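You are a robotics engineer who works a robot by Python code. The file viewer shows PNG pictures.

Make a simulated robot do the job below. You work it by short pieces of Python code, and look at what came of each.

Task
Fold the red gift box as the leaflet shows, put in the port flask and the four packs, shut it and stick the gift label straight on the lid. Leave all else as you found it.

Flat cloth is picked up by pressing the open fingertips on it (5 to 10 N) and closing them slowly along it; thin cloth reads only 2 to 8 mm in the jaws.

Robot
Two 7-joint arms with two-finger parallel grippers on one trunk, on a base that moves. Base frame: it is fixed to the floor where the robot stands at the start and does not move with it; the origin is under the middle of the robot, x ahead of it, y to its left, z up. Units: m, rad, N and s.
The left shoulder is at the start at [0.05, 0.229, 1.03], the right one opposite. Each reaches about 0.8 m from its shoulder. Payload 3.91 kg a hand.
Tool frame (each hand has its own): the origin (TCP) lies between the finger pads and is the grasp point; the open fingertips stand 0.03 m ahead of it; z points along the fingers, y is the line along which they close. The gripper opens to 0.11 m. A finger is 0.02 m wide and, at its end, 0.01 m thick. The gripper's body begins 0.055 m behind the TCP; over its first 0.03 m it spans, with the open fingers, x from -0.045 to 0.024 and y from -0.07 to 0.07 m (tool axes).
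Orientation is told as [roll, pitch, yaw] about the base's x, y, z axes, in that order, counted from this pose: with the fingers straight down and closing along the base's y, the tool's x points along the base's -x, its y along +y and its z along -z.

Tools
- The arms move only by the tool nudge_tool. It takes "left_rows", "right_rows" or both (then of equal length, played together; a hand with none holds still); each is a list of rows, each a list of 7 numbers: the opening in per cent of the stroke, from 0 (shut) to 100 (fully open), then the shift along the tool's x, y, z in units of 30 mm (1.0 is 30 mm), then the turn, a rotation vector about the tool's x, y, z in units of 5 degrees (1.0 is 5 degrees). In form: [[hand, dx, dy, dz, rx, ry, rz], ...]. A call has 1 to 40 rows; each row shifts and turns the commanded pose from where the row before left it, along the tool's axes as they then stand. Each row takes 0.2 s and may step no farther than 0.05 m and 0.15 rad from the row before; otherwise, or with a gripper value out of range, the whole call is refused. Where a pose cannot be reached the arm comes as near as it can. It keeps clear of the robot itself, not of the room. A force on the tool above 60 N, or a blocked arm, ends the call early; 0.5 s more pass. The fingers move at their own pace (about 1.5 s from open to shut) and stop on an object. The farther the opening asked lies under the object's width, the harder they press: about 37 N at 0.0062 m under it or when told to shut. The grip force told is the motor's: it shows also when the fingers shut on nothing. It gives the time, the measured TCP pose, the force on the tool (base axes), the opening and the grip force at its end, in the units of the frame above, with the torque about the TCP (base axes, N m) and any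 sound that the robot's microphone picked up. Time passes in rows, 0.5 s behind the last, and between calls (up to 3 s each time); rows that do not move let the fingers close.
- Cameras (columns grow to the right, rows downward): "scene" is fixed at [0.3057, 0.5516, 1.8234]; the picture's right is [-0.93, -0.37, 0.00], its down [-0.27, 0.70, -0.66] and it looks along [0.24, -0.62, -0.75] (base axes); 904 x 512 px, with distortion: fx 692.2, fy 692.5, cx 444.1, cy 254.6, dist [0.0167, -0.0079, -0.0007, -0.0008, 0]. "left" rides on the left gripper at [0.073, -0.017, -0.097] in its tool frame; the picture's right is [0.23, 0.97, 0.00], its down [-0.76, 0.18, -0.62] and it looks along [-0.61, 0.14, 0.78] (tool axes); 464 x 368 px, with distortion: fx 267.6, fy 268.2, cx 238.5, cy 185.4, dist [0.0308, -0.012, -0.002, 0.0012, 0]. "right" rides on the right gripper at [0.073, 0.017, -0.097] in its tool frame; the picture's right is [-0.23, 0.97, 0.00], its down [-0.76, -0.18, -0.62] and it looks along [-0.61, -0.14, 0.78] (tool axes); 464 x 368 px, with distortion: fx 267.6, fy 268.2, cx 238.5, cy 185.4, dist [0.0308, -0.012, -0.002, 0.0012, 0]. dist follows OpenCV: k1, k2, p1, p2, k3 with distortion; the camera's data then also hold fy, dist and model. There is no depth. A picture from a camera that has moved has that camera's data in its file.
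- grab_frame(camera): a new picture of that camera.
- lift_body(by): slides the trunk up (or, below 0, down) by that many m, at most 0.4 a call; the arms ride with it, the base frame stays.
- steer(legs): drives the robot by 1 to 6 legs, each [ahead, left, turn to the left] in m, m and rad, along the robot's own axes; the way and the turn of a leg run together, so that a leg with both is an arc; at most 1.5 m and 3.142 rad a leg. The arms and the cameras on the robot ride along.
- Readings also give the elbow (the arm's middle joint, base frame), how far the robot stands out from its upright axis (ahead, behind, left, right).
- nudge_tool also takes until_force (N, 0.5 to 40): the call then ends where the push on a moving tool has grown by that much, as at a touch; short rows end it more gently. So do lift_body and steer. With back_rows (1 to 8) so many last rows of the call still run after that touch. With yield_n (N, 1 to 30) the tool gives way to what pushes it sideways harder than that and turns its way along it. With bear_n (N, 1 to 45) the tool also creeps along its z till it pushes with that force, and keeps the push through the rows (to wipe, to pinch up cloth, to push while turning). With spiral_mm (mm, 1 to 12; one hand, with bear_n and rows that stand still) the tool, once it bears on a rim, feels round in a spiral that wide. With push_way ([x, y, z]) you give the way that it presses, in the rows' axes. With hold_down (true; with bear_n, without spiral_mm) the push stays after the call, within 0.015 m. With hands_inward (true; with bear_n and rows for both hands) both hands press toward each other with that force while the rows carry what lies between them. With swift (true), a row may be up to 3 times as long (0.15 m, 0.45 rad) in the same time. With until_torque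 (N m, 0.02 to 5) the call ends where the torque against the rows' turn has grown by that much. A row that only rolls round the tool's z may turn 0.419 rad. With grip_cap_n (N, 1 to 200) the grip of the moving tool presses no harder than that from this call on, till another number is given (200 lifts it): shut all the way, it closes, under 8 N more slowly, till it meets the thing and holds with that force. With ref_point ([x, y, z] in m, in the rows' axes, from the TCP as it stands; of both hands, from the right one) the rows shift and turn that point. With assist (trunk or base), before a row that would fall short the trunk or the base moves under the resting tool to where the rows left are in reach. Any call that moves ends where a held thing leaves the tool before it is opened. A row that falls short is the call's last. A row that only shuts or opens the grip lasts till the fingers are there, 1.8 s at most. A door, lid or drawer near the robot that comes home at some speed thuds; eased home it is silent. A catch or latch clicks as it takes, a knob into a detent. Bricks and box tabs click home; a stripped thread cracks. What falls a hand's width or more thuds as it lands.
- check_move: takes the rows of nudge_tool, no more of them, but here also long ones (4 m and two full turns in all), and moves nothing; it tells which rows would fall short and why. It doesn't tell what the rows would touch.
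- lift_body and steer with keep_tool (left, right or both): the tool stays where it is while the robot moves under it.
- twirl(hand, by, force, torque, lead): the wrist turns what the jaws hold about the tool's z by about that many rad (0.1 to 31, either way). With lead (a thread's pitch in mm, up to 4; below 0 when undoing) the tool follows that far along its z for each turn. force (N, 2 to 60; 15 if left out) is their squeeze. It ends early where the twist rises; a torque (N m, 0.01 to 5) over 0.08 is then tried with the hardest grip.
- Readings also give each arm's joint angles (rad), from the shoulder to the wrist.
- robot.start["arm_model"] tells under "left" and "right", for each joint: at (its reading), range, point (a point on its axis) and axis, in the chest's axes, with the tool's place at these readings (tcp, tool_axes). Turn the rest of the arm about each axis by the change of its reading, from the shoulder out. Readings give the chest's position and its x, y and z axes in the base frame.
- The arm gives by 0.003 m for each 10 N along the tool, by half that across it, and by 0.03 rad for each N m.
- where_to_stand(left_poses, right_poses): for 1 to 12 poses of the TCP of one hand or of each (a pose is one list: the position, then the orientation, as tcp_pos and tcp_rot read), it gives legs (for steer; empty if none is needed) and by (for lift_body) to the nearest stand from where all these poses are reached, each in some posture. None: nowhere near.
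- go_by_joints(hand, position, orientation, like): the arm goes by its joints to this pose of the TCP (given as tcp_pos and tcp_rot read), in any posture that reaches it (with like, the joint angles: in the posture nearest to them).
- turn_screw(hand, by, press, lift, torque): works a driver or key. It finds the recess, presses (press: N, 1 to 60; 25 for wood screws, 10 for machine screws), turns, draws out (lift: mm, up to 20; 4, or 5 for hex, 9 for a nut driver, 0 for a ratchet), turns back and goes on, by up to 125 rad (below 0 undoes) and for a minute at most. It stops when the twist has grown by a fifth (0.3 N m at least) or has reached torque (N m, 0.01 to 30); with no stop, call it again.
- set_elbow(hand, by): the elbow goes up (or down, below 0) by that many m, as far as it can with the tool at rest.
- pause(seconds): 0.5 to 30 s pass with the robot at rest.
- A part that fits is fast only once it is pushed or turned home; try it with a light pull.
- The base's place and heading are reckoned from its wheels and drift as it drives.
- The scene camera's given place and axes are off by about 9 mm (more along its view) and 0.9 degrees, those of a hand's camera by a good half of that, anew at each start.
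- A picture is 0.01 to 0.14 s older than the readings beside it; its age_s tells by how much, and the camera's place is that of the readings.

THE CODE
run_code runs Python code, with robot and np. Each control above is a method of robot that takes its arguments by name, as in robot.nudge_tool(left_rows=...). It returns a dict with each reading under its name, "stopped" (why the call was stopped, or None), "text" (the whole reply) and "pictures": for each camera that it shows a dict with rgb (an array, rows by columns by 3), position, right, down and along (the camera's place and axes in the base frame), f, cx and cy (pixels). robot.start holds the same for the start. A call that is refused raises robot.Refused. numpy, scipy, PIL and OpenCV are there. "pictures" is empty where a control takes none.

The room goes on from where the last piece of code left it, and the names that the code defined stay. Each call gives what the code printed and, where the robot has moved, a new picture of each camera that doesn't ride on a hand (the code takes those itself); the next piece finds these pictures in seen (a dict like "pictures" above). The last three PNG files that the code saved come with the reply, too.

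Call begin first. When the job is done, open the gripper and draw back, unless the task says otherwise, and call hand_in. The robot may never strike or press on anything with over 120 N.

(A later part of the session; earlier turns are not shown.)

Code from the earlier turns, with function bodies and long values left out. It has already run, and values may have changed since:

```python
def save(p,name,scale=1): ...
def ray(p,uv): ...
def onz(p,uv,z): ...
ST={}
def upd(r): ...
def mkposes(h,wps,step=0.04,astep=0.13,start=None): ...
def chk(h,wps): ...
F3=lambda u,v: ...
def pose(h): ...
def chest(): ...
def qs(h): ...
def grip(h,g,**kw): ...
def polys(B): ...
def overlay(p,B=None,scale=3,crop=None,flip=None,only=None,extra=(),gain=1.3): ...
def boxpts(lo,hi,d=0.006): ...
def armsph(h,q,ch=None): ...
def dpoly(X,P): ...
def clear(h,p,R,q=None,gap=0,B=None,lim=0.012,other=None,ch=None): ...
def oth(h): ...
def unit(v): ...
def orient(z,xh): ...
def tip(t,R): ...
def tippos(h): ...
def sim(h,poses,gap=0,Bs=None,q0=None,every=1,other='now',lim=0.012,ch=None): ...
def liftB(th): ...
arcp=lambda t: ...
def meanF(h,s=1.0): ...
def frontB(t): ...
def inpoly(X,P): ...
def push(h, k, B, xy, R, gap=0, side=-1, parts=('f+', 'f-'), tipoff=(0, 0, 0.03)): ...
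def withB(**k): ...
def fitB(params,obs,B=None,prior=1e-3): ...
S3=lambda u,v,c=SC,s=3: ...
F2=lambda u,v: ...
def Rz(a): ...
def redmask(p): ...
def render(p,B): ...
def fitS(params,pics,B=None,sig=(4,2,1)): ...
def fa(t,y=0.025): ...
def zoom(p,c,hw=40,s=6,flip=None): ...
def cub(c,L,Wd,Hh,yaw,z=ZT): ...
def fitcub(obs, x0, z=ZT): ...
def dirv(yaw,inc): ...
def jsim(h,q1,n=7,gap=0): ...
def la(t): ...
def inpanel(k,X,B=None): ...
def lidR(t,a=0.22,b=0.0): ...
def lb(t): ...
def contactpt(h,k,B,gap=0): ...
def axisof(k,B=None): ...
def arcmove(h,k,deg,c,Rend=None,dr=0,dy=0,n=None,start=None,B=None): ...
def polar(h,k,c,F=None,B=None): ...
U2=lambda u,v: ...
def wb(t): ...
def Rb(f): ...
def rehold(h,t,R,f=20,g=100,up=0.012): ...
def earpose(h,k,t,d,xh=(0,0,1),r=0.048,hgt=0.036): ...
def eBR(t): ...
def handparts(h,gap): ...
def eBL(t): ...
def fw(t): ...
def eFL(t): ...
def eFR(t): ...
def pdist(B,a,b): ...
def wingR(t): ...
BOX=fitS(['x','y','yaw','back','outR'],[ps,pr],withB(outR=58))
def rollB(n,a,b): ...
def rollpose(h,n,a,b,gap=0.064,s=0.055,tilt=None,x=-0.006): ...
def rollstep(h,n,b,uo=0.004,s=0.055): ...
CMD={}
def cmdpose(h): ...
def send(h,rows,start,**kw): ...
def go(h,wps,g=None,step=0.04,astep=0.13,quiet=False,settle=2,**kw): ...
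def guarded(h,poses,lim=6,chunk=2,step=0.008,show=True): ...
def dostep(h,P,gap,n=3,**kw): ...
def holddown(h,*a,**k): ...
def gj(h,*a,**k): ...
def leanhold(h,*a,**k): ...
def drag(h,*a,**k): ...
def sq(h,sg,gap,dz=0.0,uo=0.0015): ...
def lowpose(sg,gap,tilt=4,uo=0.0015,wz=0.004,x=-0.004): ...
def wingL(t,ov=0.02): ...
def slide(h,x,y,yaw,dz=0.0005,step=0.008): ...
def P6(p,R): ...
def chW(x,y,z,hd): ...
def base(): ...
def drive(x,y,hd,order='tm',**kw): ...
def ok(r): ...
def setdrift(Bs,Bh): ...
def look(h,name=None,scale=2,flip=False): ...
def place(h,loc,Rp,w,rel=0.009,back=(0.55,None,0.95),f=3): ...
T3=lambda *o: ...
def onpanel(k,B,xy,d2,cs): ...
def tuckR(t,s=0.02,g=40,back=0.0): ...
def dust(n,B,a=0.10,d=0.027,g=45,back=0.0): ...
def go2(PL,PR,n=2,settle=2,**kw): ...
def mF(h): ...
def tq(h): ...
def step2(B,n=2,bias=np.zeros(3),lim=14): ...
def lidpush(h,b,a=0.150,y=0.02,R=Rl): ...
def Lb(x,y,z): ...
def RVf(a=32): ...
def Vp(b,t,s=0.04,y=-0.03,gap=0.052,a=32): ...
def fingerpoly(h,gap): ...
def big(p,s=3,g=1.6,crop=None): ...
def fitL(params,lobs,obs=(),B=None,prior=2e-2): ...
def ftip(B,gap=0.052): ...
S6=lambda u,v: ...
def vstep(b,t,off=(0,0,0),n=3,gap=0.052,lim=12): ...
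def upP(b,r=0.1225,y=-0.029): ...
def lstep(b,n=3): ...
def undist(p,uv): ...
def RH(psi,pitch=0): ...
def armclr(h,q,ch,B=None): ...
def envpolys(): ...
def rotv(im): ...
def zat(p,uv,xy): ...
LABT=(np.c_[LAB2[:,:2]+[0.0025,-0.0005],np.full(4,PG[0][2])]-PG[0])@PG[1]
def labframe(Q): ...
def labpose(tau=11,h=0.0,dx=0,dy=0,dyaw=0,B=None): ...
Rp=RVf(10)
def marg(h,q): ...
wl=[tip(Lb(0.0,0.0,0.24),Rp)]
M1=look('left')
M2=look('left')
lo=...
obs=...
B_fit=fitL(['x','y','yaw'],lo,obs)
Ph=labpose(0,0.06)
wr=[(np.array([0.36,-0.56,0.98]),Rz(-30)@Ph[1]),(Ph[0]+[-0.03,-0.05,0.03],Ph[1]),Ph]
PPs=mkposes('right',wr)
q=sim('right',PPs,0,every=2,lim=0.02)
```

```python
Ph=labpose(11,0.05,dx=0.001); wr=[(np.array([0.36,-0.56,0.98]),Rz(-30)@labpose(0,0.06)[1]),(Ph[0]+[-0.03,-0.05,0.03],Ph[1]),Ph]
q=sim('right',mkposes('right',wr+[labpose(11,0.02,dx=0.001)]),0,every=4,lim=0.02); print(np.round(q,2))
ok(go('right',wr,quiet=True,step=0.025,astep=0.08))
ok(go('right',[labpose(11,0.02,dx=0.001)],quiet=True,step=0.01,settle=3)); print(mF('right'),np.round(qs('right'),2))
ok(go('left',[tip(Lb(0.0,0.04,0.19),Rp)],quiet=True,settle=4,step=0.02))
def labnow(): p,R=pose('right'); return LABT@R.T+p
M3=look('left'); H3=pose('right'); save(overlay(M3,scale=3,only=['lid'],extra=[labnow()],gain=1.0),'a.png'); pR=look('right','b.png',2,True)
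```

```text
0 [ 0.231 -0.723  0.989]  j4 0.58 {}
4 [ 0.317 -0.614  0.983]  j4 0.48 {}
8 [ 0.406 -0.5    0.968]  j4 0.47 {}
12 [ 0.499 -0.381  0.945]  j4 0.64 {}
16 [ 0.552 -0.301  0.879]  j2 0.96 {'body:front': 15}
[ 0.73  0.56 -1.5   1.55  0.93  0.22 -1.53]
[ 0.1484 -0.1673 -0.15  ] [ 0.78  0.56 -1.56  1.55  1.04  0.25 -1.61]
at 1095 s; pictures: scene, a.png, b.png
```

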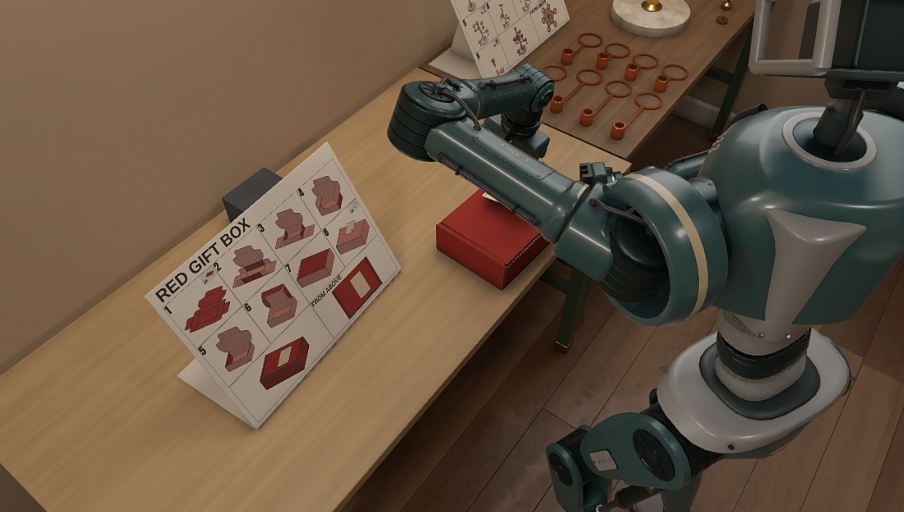

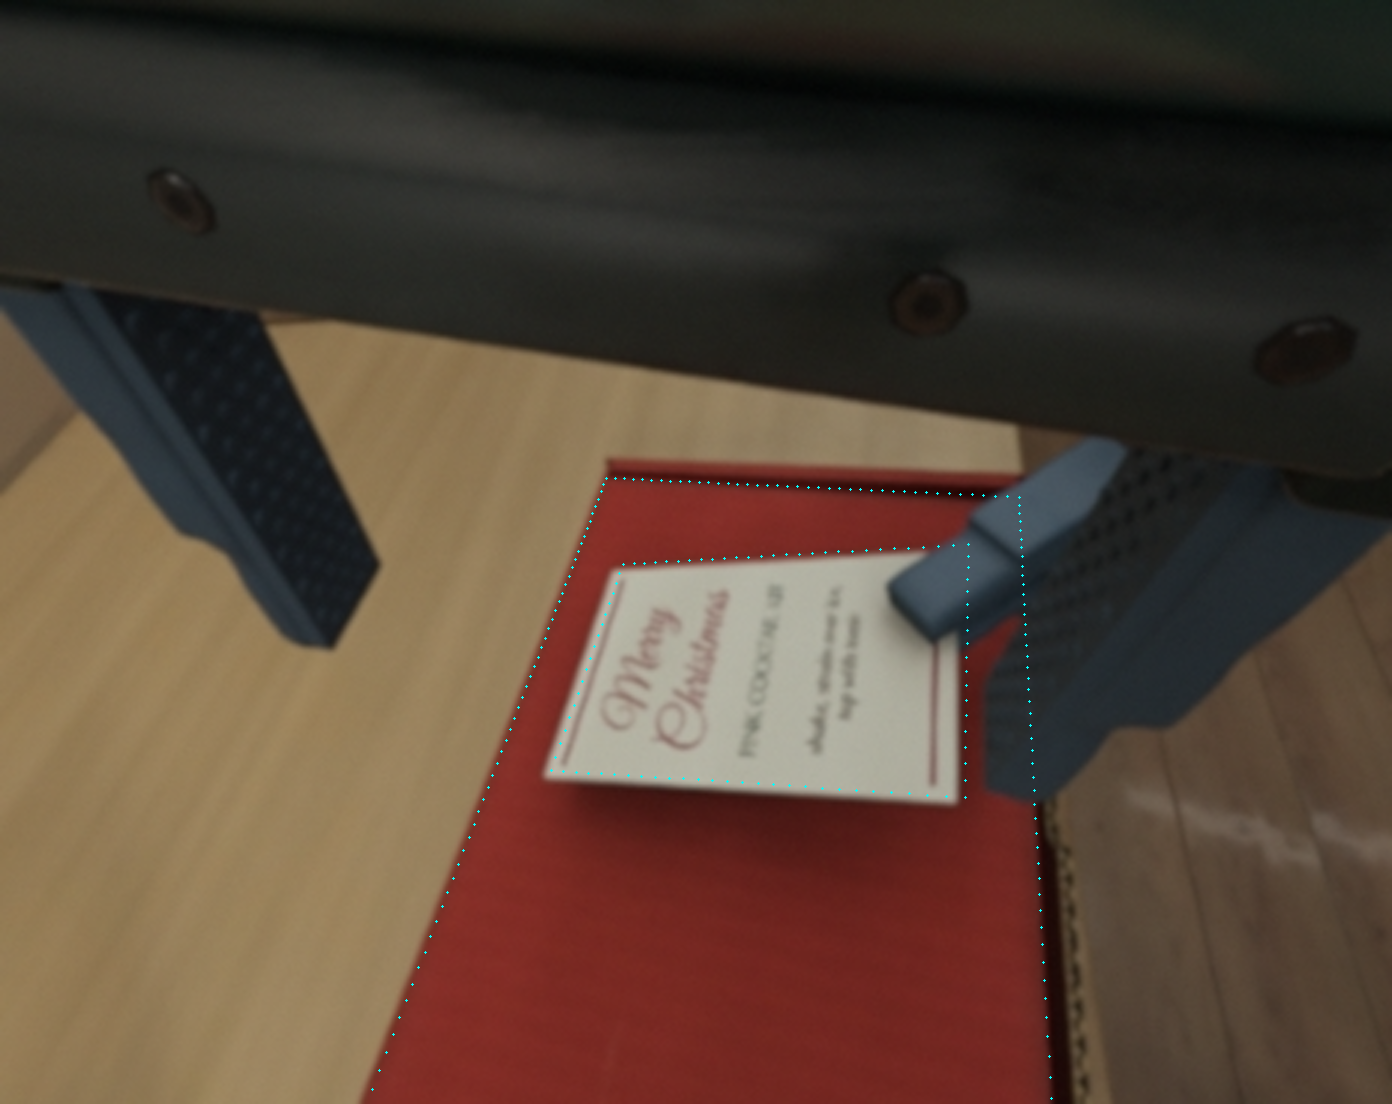

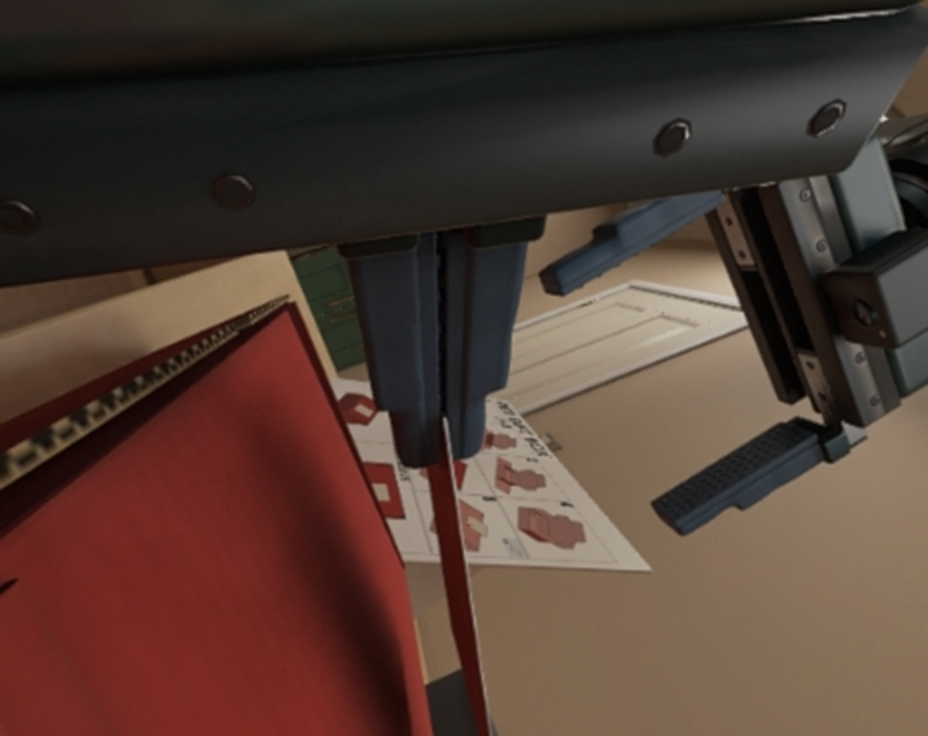

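```python
def onplane(p,uv,P0,n):
    d=ray(p,uv); o=np.array(p['position']); return o+d*((P0-o)@n)/(d@n)
def edgepts(p,a,b,n=25,w=5,sign=None):
    # sub-pixel strongest edge (green channel) near the line a-b (native px)
    from scipy.ndimage import map_coordinates
    g=p['rgb'].astype(float)[...,1]; a,b=np.array(a),np.array(b); t=unit(b-a); nn=np.array([-t[1],t[0]]); s=np.linspace(-w,w,8*w+1); out=[]
    for f in np.linspace(0,1,n):
        c=a+(b-a)*f; X=c[None]+s[:,None]*nn; v=np.mean([map_coordinates(g,[X[:,1]+k*t[1],X[:,0]+k*t[0]],order=3) for k in(-1,0,1)],0); d=np.abs(np.gradient(v)); i=d.argmax(); m=(np.abs(s-s[i])<=1.5); ww=np.clip(d[m]-0.3*d[i],0,None)
        out.append(c+nn*(s[m]@ww/ww.sum()))
    return np.array(out)
def edgeL(p,a,b,P0,n_,B=None,w=3):
    E=edgepts(p,F3(*a),F3(*b),w=w); X=np.array([inpanel('base',onplane(p,uv,P0,n_),B) for uv in E]); c=X.mean(0); u=np.linalg.svd(X[:,:2]-c[:2])[2][0]
    ang=(np.degrees(np.arctan2(u[1],u[0]))+45)%90-45; return np.round(c,4),round(ang,2),round(np.std((X[:,:2]-c[:2])@[-u[1],u[0]])*1000,2)
Lq=LABT@H3[1].T+H3[0]; nL=labframe(Lq)[0][:,2]; Z=np.array([0,0,1.]); Pz=np.array([0,0,0.8355])
for nm,a,b in(('far',(607,585),(550,765)),('near',(958,665),(958,790)),('left',(560,778),(945,803)),('right',(625,570),(915,551))): print(nm,edgeL(M3,a,b,Lq[0],nL))
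for nm,a,b in(('hinge',(598,495),(370,1085)),('Rwall',(620,459),(1010,474))): print(nm,edgeL(M3,a,b,Pz,Z))
print(np.round([inpanel('base',x) for x in Lq],4))
```

```text
far (array([ 0.0585, -0.0124,  0.0958]), np.float64(0.35), np.float64(0.05))
near (array([-0.0545,  0.0023,  0.118 ]), np.float64(0.34), np.float64(0.03))
left (array([-0.0033,  0.0228,  0.1079]), np.float64(0.51), np.float64(0.07))
right (array([ 0.0033, -0.0544,  0.1066]), np.float64(0.33), np.float64(0.1))
hinge (array([0.0866, 0.0129, 0.0745]), np.float64(-0.15), np.float64(0.06))
Rwall (array([-0.0006, -0.1298,  0.0745]), np.float64(0.11), np.float64(0.12))
[[ 0.0562  0.0207  0.0962]
 [ 0.0551 -0.0563  0.0964]
 [-0.0568 -0.0565  0.1185]
 [-0.0562  0.0205  0.1183]]
at 1095 s; pictures: none, as the robot has not moved
```

```python
COR=dict(dx=0.001,dy=-0.0055,dyaw=-0.4)
ok(go('right',[labpose(11,0.005,**COR)],quiet=True,step=0.004,settle=4)); print(mF('right'))
M4=look('left'); H4=pose('right'); Lq=LABT@H4[1].T+H4[0]; print(np.round([inpanel('base',x) for x in Lq],4))
save(big(M4,3,1.3),'a.png'); pR=look('right'); save(big(pR,3,1.5),'b.png')
```

```text
[ 0.2595 -0.4274  0.01  ]
[[ 0.0578  0.0125  0.081 ]
 [ 0.056  -0.0646  0.0812]
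 [-0.056  -0.0638  0.1032]
 [-0.0546  0.0133  0.1031]]
at 1096 s; pictures: scene, a.png, b.png
```

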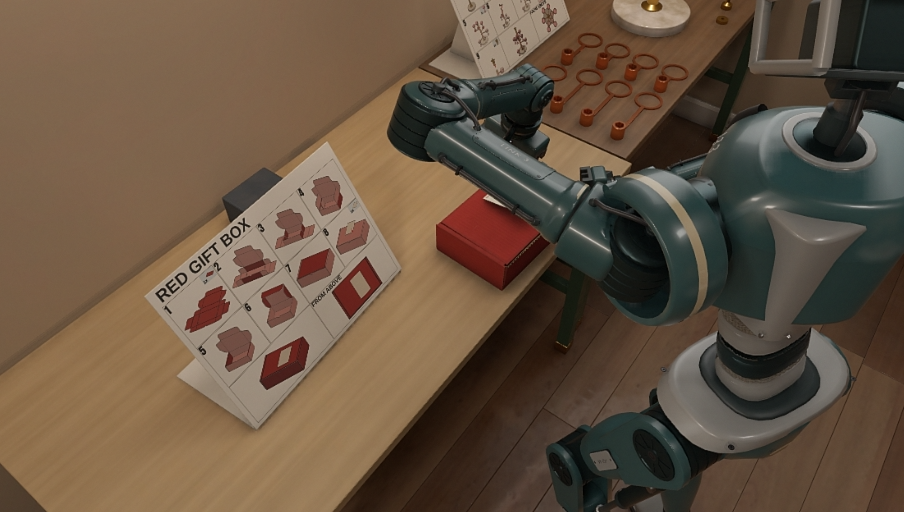

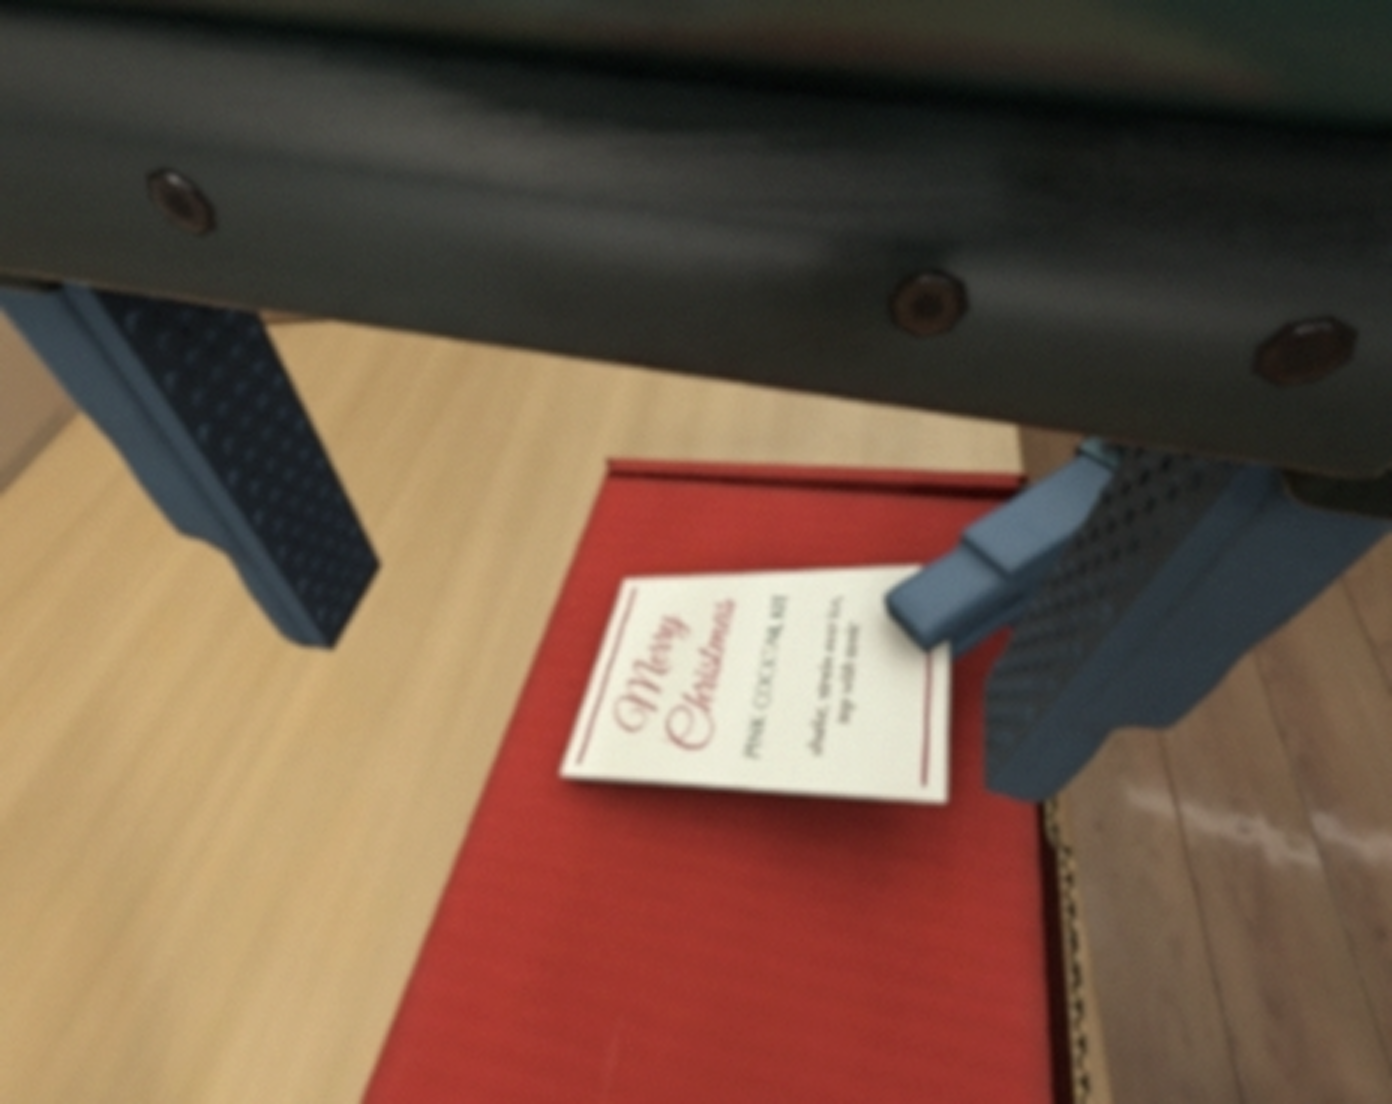

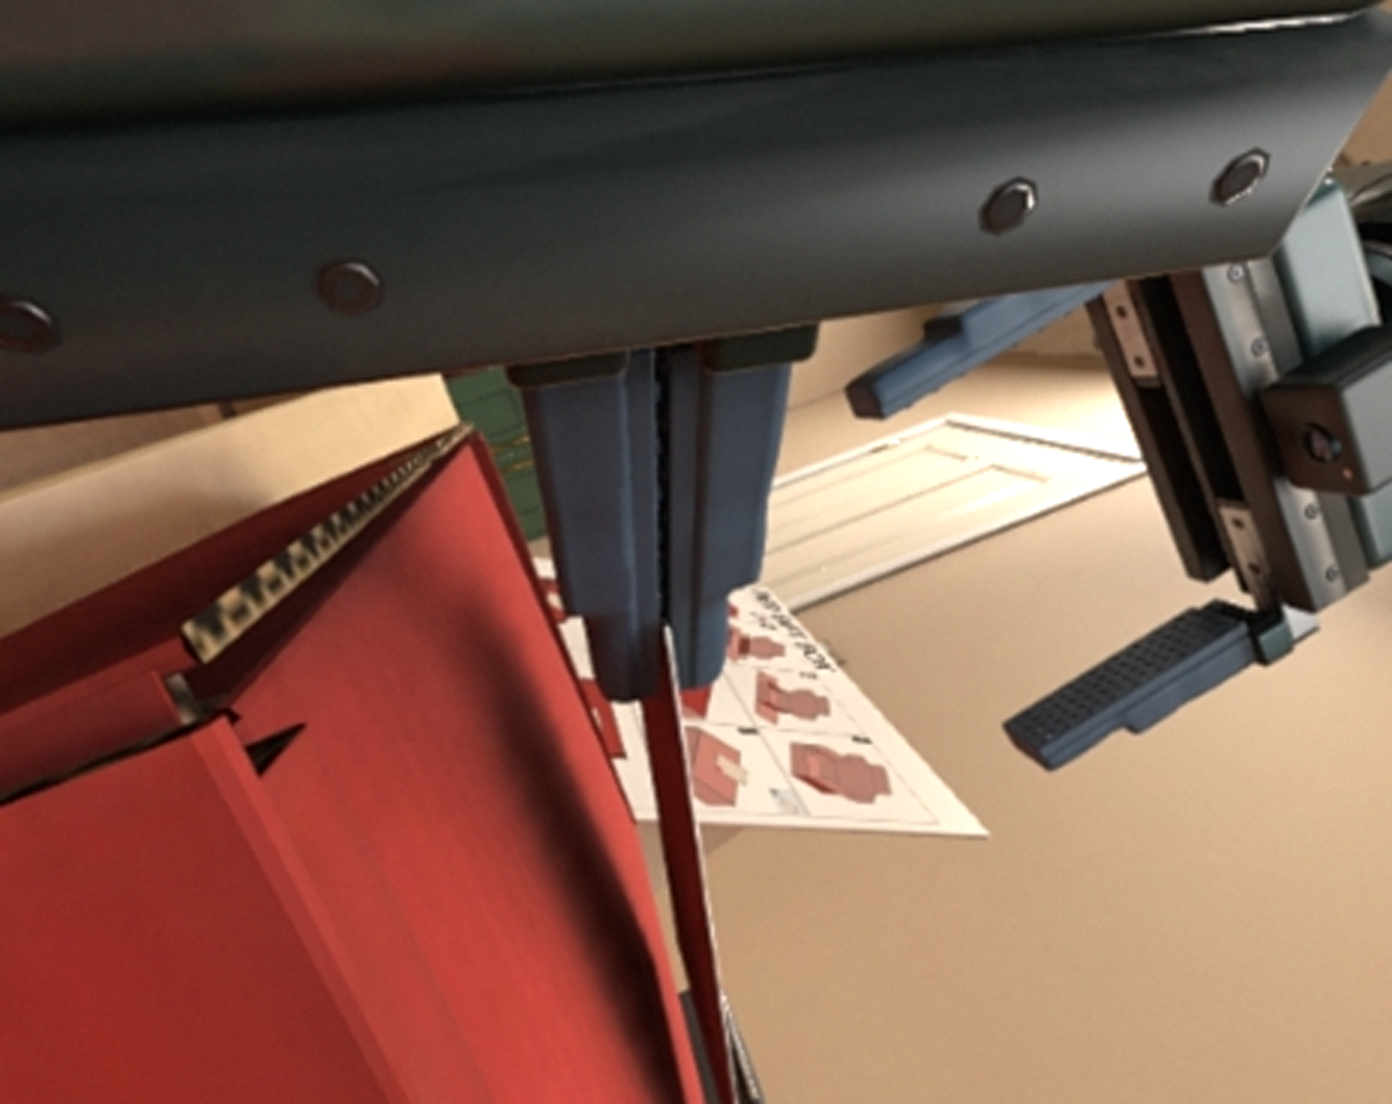

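```python
nL=labframe(Lq)[0][:,2]
for nm,a,b in(('far',(621,592),(565,765)),('near',(949,665),(948,790)),('left',(575,777),(935,802)),('right',(637,578),(910,566))): print(nm,edgeL(M4,a,b,Lq[0],nL))
for nm,a,b in(('hinge',(598,495),(370,1085)),('Rwall',(620,459),(1010,474))): print(nm,edgeL(M4,a,b,Pz,Z))
print(clear('right',*labpose(11,-0.001,**COR),qs('right'),0,lim=0.02))
PPh=tip(Lb(0.0575,-0.02,0.10),Rp)
sim('left',mkposes('left',[PPh,tip(Lb(0.0575,-0.02,0.08),Rp)]),0,lim=0.012)
```

```text
far (array([ 0.0601, -0.02  ,  0.0805]), np.float64(-0.12), np.float64(0.06))
near (array([-0.0533, -0.0055,  0.1028]), np.float64(-0.29), np.float64(0.05))
left (array([-0.0015,  0.0161,  0.0927]), np.float64(0.02), np.float64(0.07))
right (array([ 0.0044, -0.0617,  0.0913]), np.float64(-0.06), np.float64(0.09))
hinge (array([0.0865, 0.0129, 0.0745]), np.float64(-0.16), np.float64(0.06))
Rwall (array([-0.0005, -0.13  ,  0.0745]), np.float64(0.11), np.float64(0.11))
{'f+:front': 13, 'f+:lid': 7, 'f+:tuck': 11, 'f-:lid': 18, 'body:front': 12, 'body:lid': 18, 'body:tuck': 18}
0 [ 0.63  -0.236  0.957]  j3 0.57 {}
1 [ 0.643 -0.251  0.935]  j3 0.61 {}
2 [ 0.657 -0.266  0.913]  j3 0.66 {}
3 [ 0.67  -0.281  0.891]  j3 0.70 {}
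4 [ 0.67  -0.281  0.871]  j2 0.70 {'f+:lid': 6, 'f-:lid': 4, 'other': 47}
at 1096 s; pictures: none, as the robot has not moved
```

```python
COR=dict(dx=-0.001,dy=-0.0045,dyaw=-0.35)
def edgecol(p):
    E=edgepts(p,F3(712,900),F3(728,1050),n=8,w=4); return np.round(E.mean(0),2)
print(edgecol(pR))
ims=[]
for h in(0.003,0.0015,0.0,-0.0012):
    r=go2(None,labpose(11,h,**COR),n=2,settle=3); p_=look('right'); Lq=labnow()
    print(h,np.round(mF('right'),1),np.round(tq('right'),2),'far z',np.round([inpanel('base',x)[2] for x in Lq[:2]],4),edgecol(p_),[l for l in r['text'].split('\n') if 'heard' in l],r['stopped'])
    ims.append(big(p_,6,1.6,(195,250,260,367)))
    if np.linalg.norm(mF('right'))>2.5 or r['stopped']: break
save(np.hstack(ims),'a.png'); M5=look('left'); save(big(M5,3,1.3),'b.png')
```

```text
[224.5   42.21]
0.003 [ 0.  -0.1 -0.2] [-0.01  0.04  0.  ] far z [0.0785 0.0787] [223.92  42.27] [] None
0.0015 [-0.2 -0.   0.4] [-0.01 -0.01  0.  ] far z [0.0774 0.0776] [223.68  42.3 ] [] None
0.0 [ 0.2  0.2 -0. ] [-0.01  0.04 -0.03] far z [0.0751 0.0753] [223.56  42.31] [] None
-0.0012 [ 0.  -0.  -0.4] [ 0.01  0.   -0.02] far z [0.0735 0.0737] [223.72  42.29] [] None
at 1101 s; pictures: scene, a.png, b.png
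```

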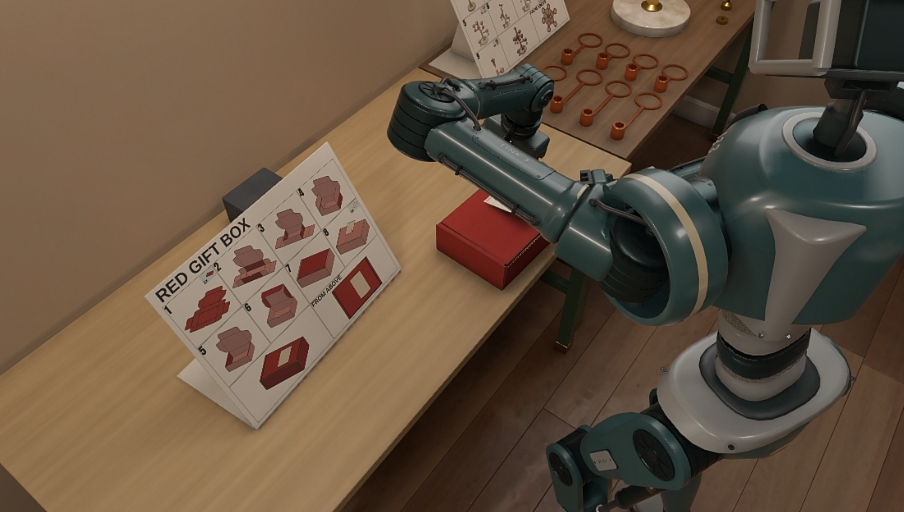

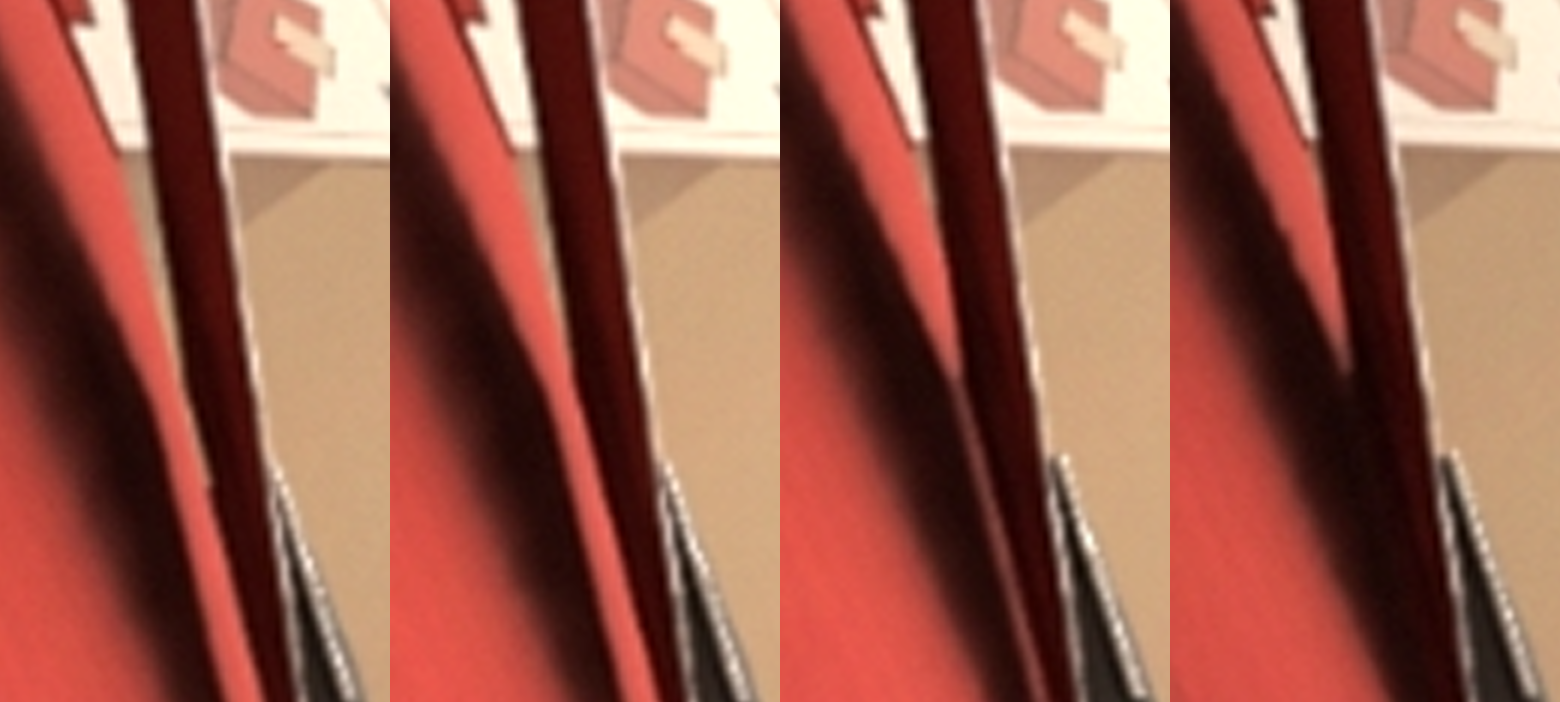

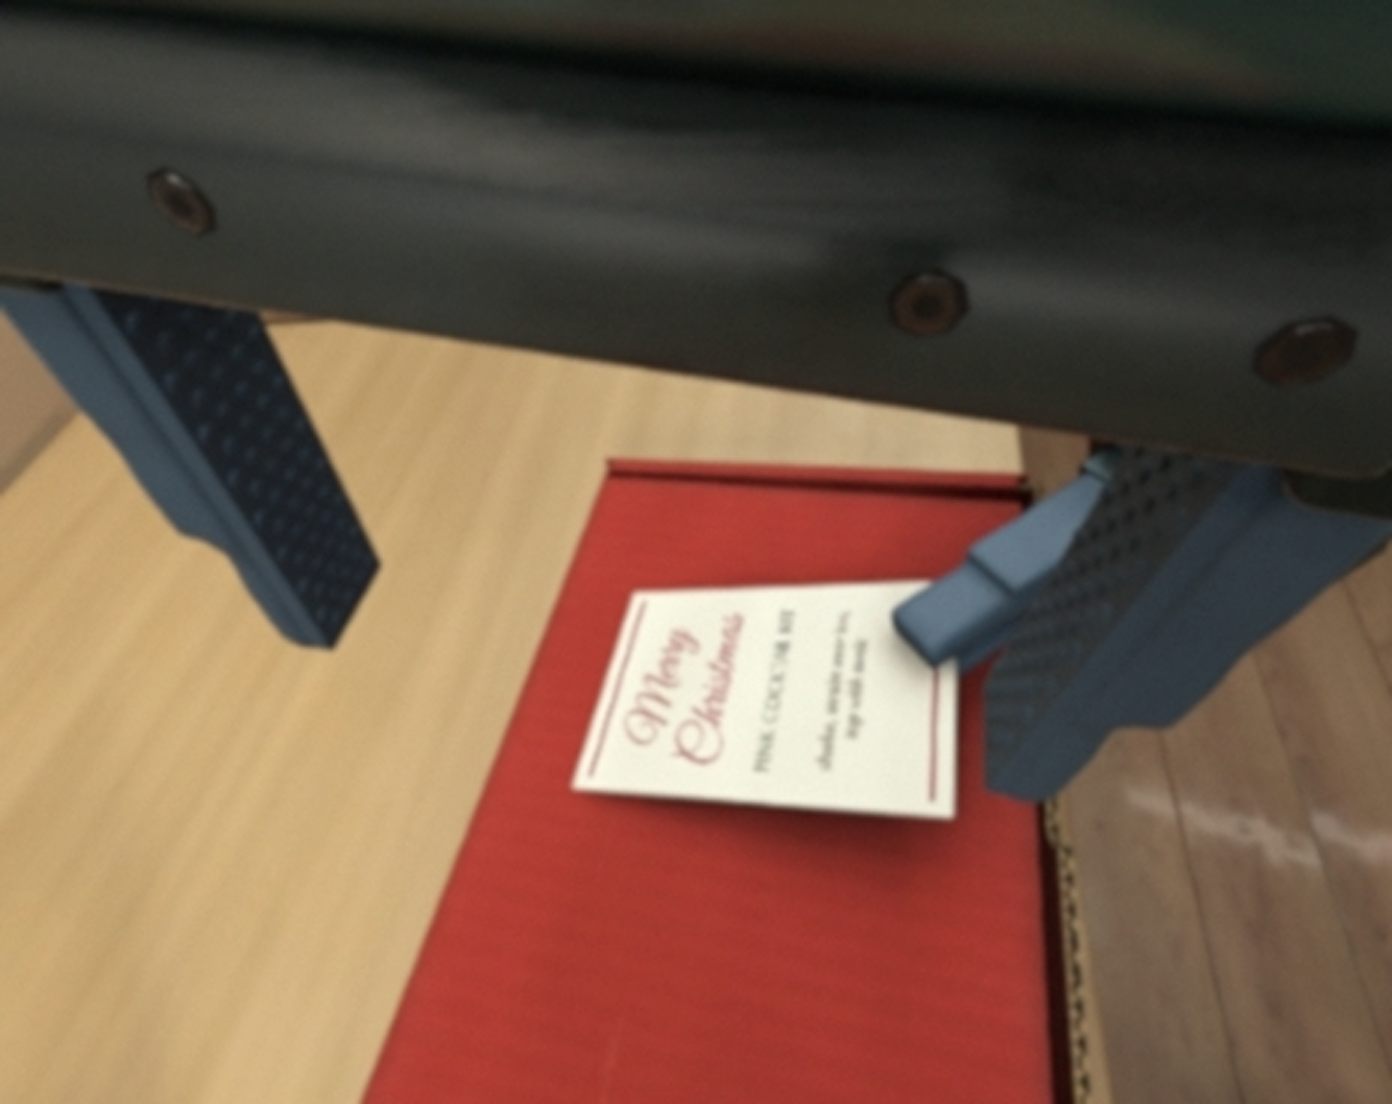

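```python
nL=labframe(Lq)[0][:,2]
for nm,a,b in(('far',(630,604),(576,778)),('near',(957,680),(954,805)),('left',(588,791),(940,818)),('right',(646,591),(920,581))): print(nm,edgeL(M5,a,b,Lq[0],nL))
grip('left',0)
ok(go('left',[tip(Lb(0.056,-0.02,0.12),Rp),tip(Lb(0.056,-0.02,0.086),Rp)],quiet=True,step=0.012,settle=3)); print(mF('left'))
pL=look('left'); save(big(pL,3,1.2),'a.png'); pR=look('right'); save(big(pR,3,1.4),'b.png')
```

```text
far (array([ 0.0579, -0.0196,  0.0732]), np.float64(-0.14), np.float64(0.05))
near (array([-0.0558, -0.005 ,  0.0956]), np.float64(-0.32), np.float64(0.02))
left (array([-0.0036,  0.0168,  0.0854]), np.float64(-0.02), np.float64(0.07))
right (array([ 0.0015, -0.0611,  0.0842]), np.float64(-0.02), np.float64(0.11))
[-0.2075  0.079  -0.29  ]
at 1106 s; pictures: scene, a.png, b.png
```

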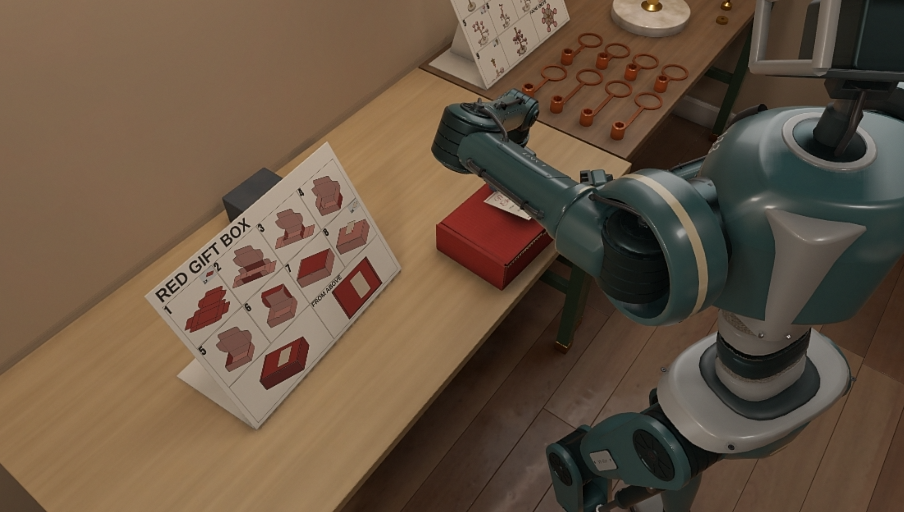

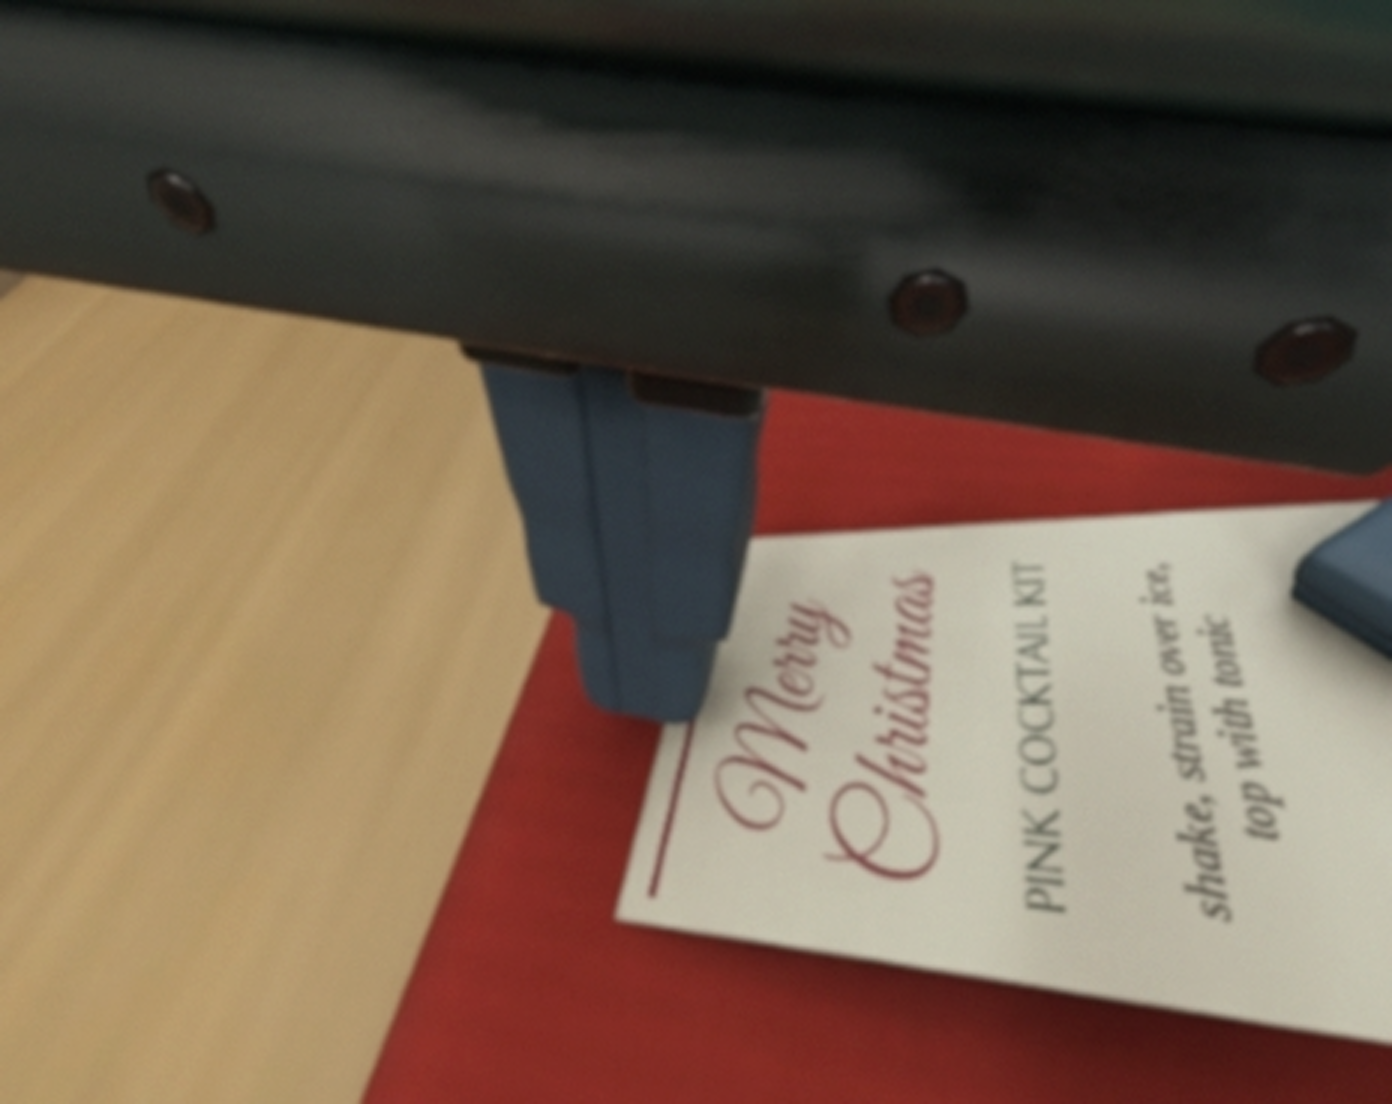

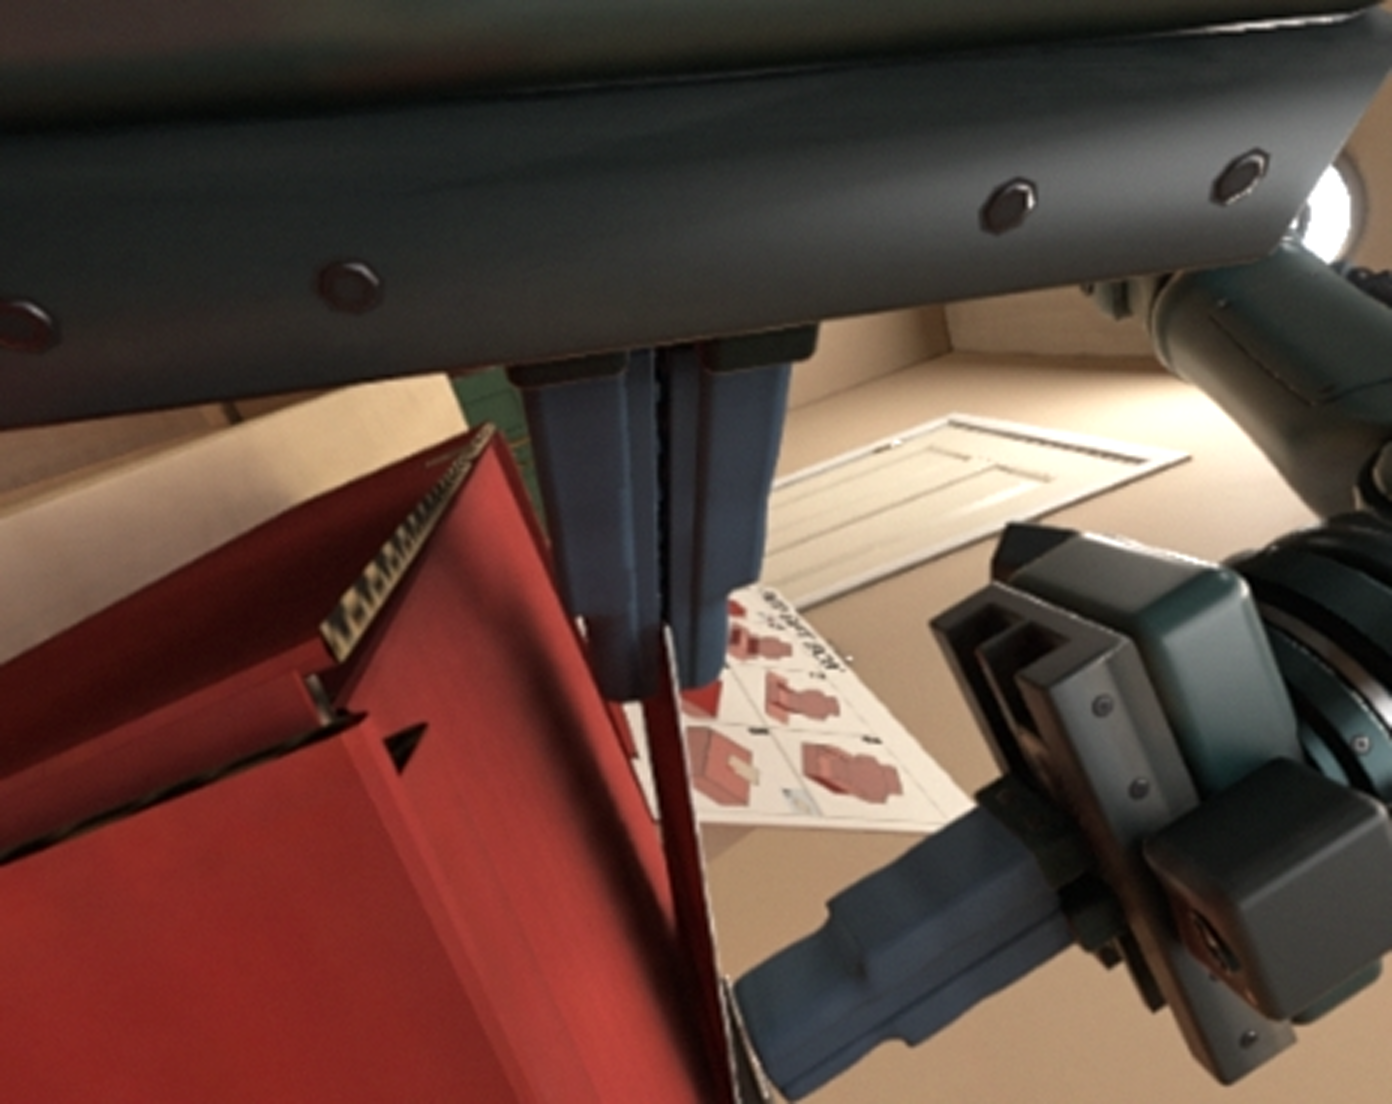

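```python
for z in np.arange(0.081,0.0725,-0.001):
    r=go2(tip(Lb(0.056,-0.02,z),Rp),None,n=1,settle=4); p,R=pose('left')
    print(round(z,4),np.round(mF('left'),1),np.round(mF('right'),1),np.round(inpanel('base',p+0.03*R[:,2]),4),[l for l in r['text'].split('\n') if 'heard' in l],r['stopped'])
    if mF('left')[2]>2.0 or r['stopped']: break
pL=look('left'); save(big(pL,2,1.2),'a.png'); pR=look('right'); save(big(pR,2,1.4),'b.png'); ZP=z
```

```text
0.081 [-0.1  0.4 -0.3] [-0.2  0.3  0. ] [ 0.0558 -0.02    0.0803] [] None
0.08 [-0.  -0.1 -0.1] [0.  0.1 0.1] [ 0.056  -0.0199  0.0779] [] None
0.079 [-0.  -0.  -0.2] [-0.1 -0.   0.3] [ 0.057  -0.0202  0.0781] [] None
0.078 [0.1 0.3 1.5] [ 0.2 -0.  -0. ] [ 0.057  -0.0211  0.0763] [] None
0.077 [-0.2  0.4  4. ] [0.1 0.  0.1] [ 0.0569 -0.0212  0.0761] [] None
at 1111 s; pictures: scene, a.png, b.png
```

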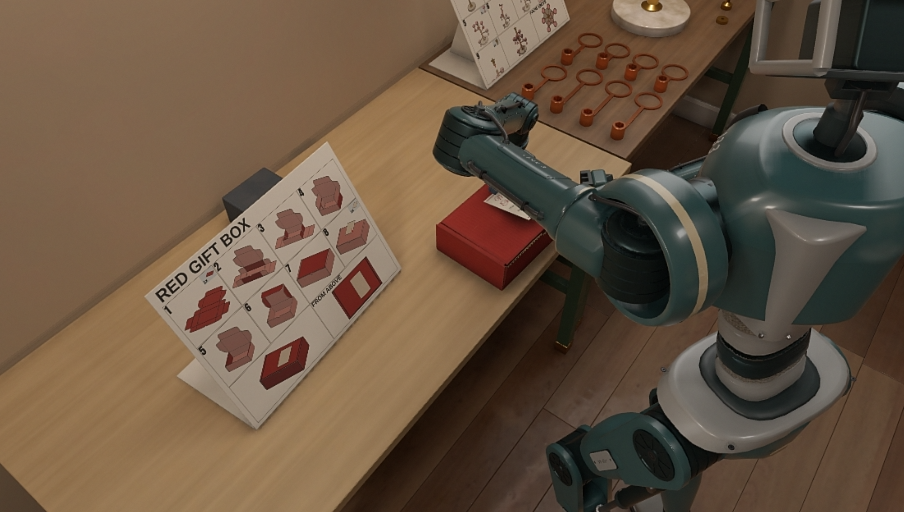

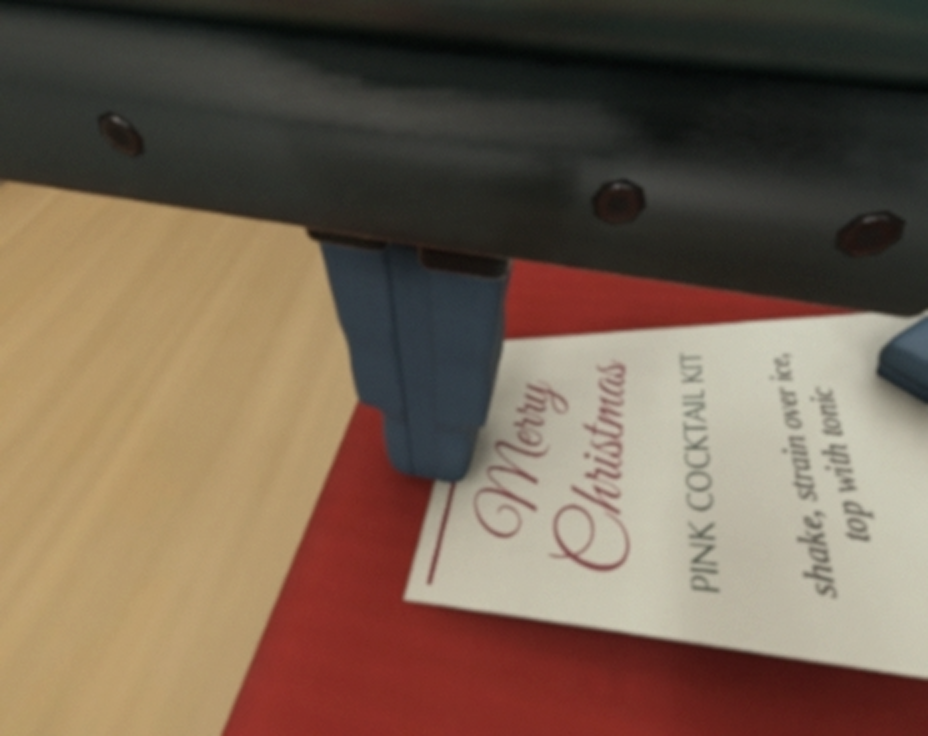

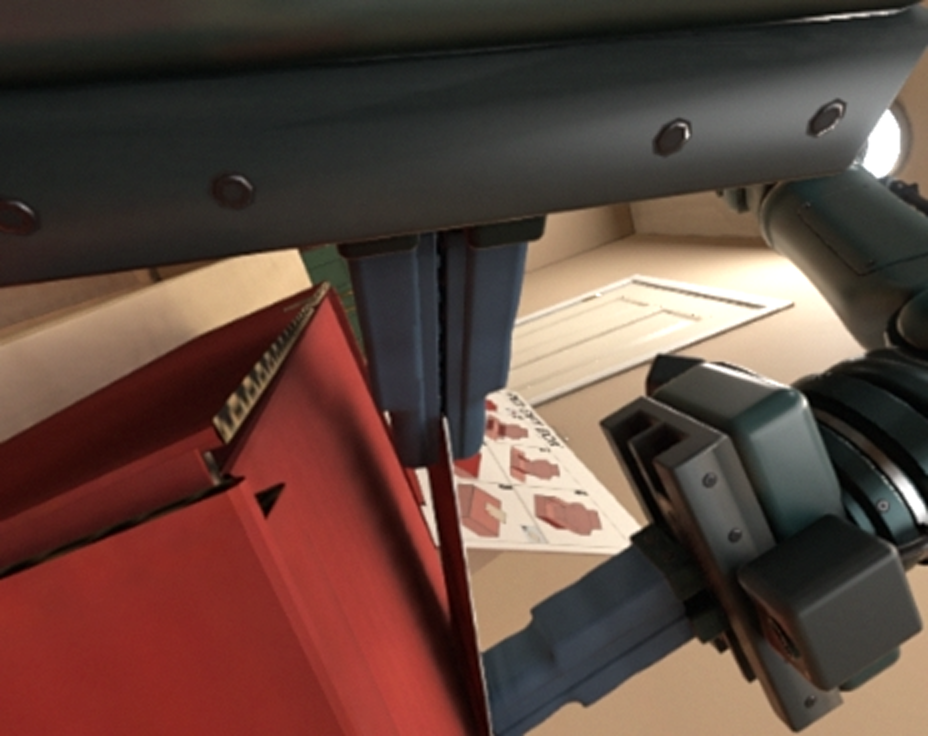

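```python
r=grip('right',0.007/0.11*100); upd(robot.pause(seconds=0.6)); print(np.round(mF('left'),1),np.round(mF('right'),1),ST['right_finger_gap'],r['stopped'],[l for l in r['text'].split('\n') if 'heard' in l])
pa=look('right'); pb=look('left')
p0,R0_=cmdpose('right'); ex=Rz(BOX['yaw'])[:,0]
for d in(0.006,0.012):
    r=go2(None,(p0-d*ex,R0_),n=4,settle=3); print(d,np.round(mF('left'),1),np.round(mF('right'),1),r['stopped'],[l for l in r['text'].split('\n') if 'heard' in l])
    if r['stopped'] or np.linalg.norm(mF('right'))>3: break
pR=look('right'); pL=look('left')
save(np.hstack([big(pa,3,1.4,(130,100,330,367)),big(pR,3,1.4,(130,100,330,367))]),'a.png'); save(big(pL,2,1.2),'b.png')
```

```text
[-0.   0.1  4.1] [-0.2 -0.2 -0.4] 0.0065 None []
0.006 [0.5 0.3 3.6] [-0.1 -0.2 -0.2] None []
0.012 [0.1 0.2 3.2] [-0.  -0.2 -0.1] None []
at 1115 s; pictures: scene, a.png, b.png
```

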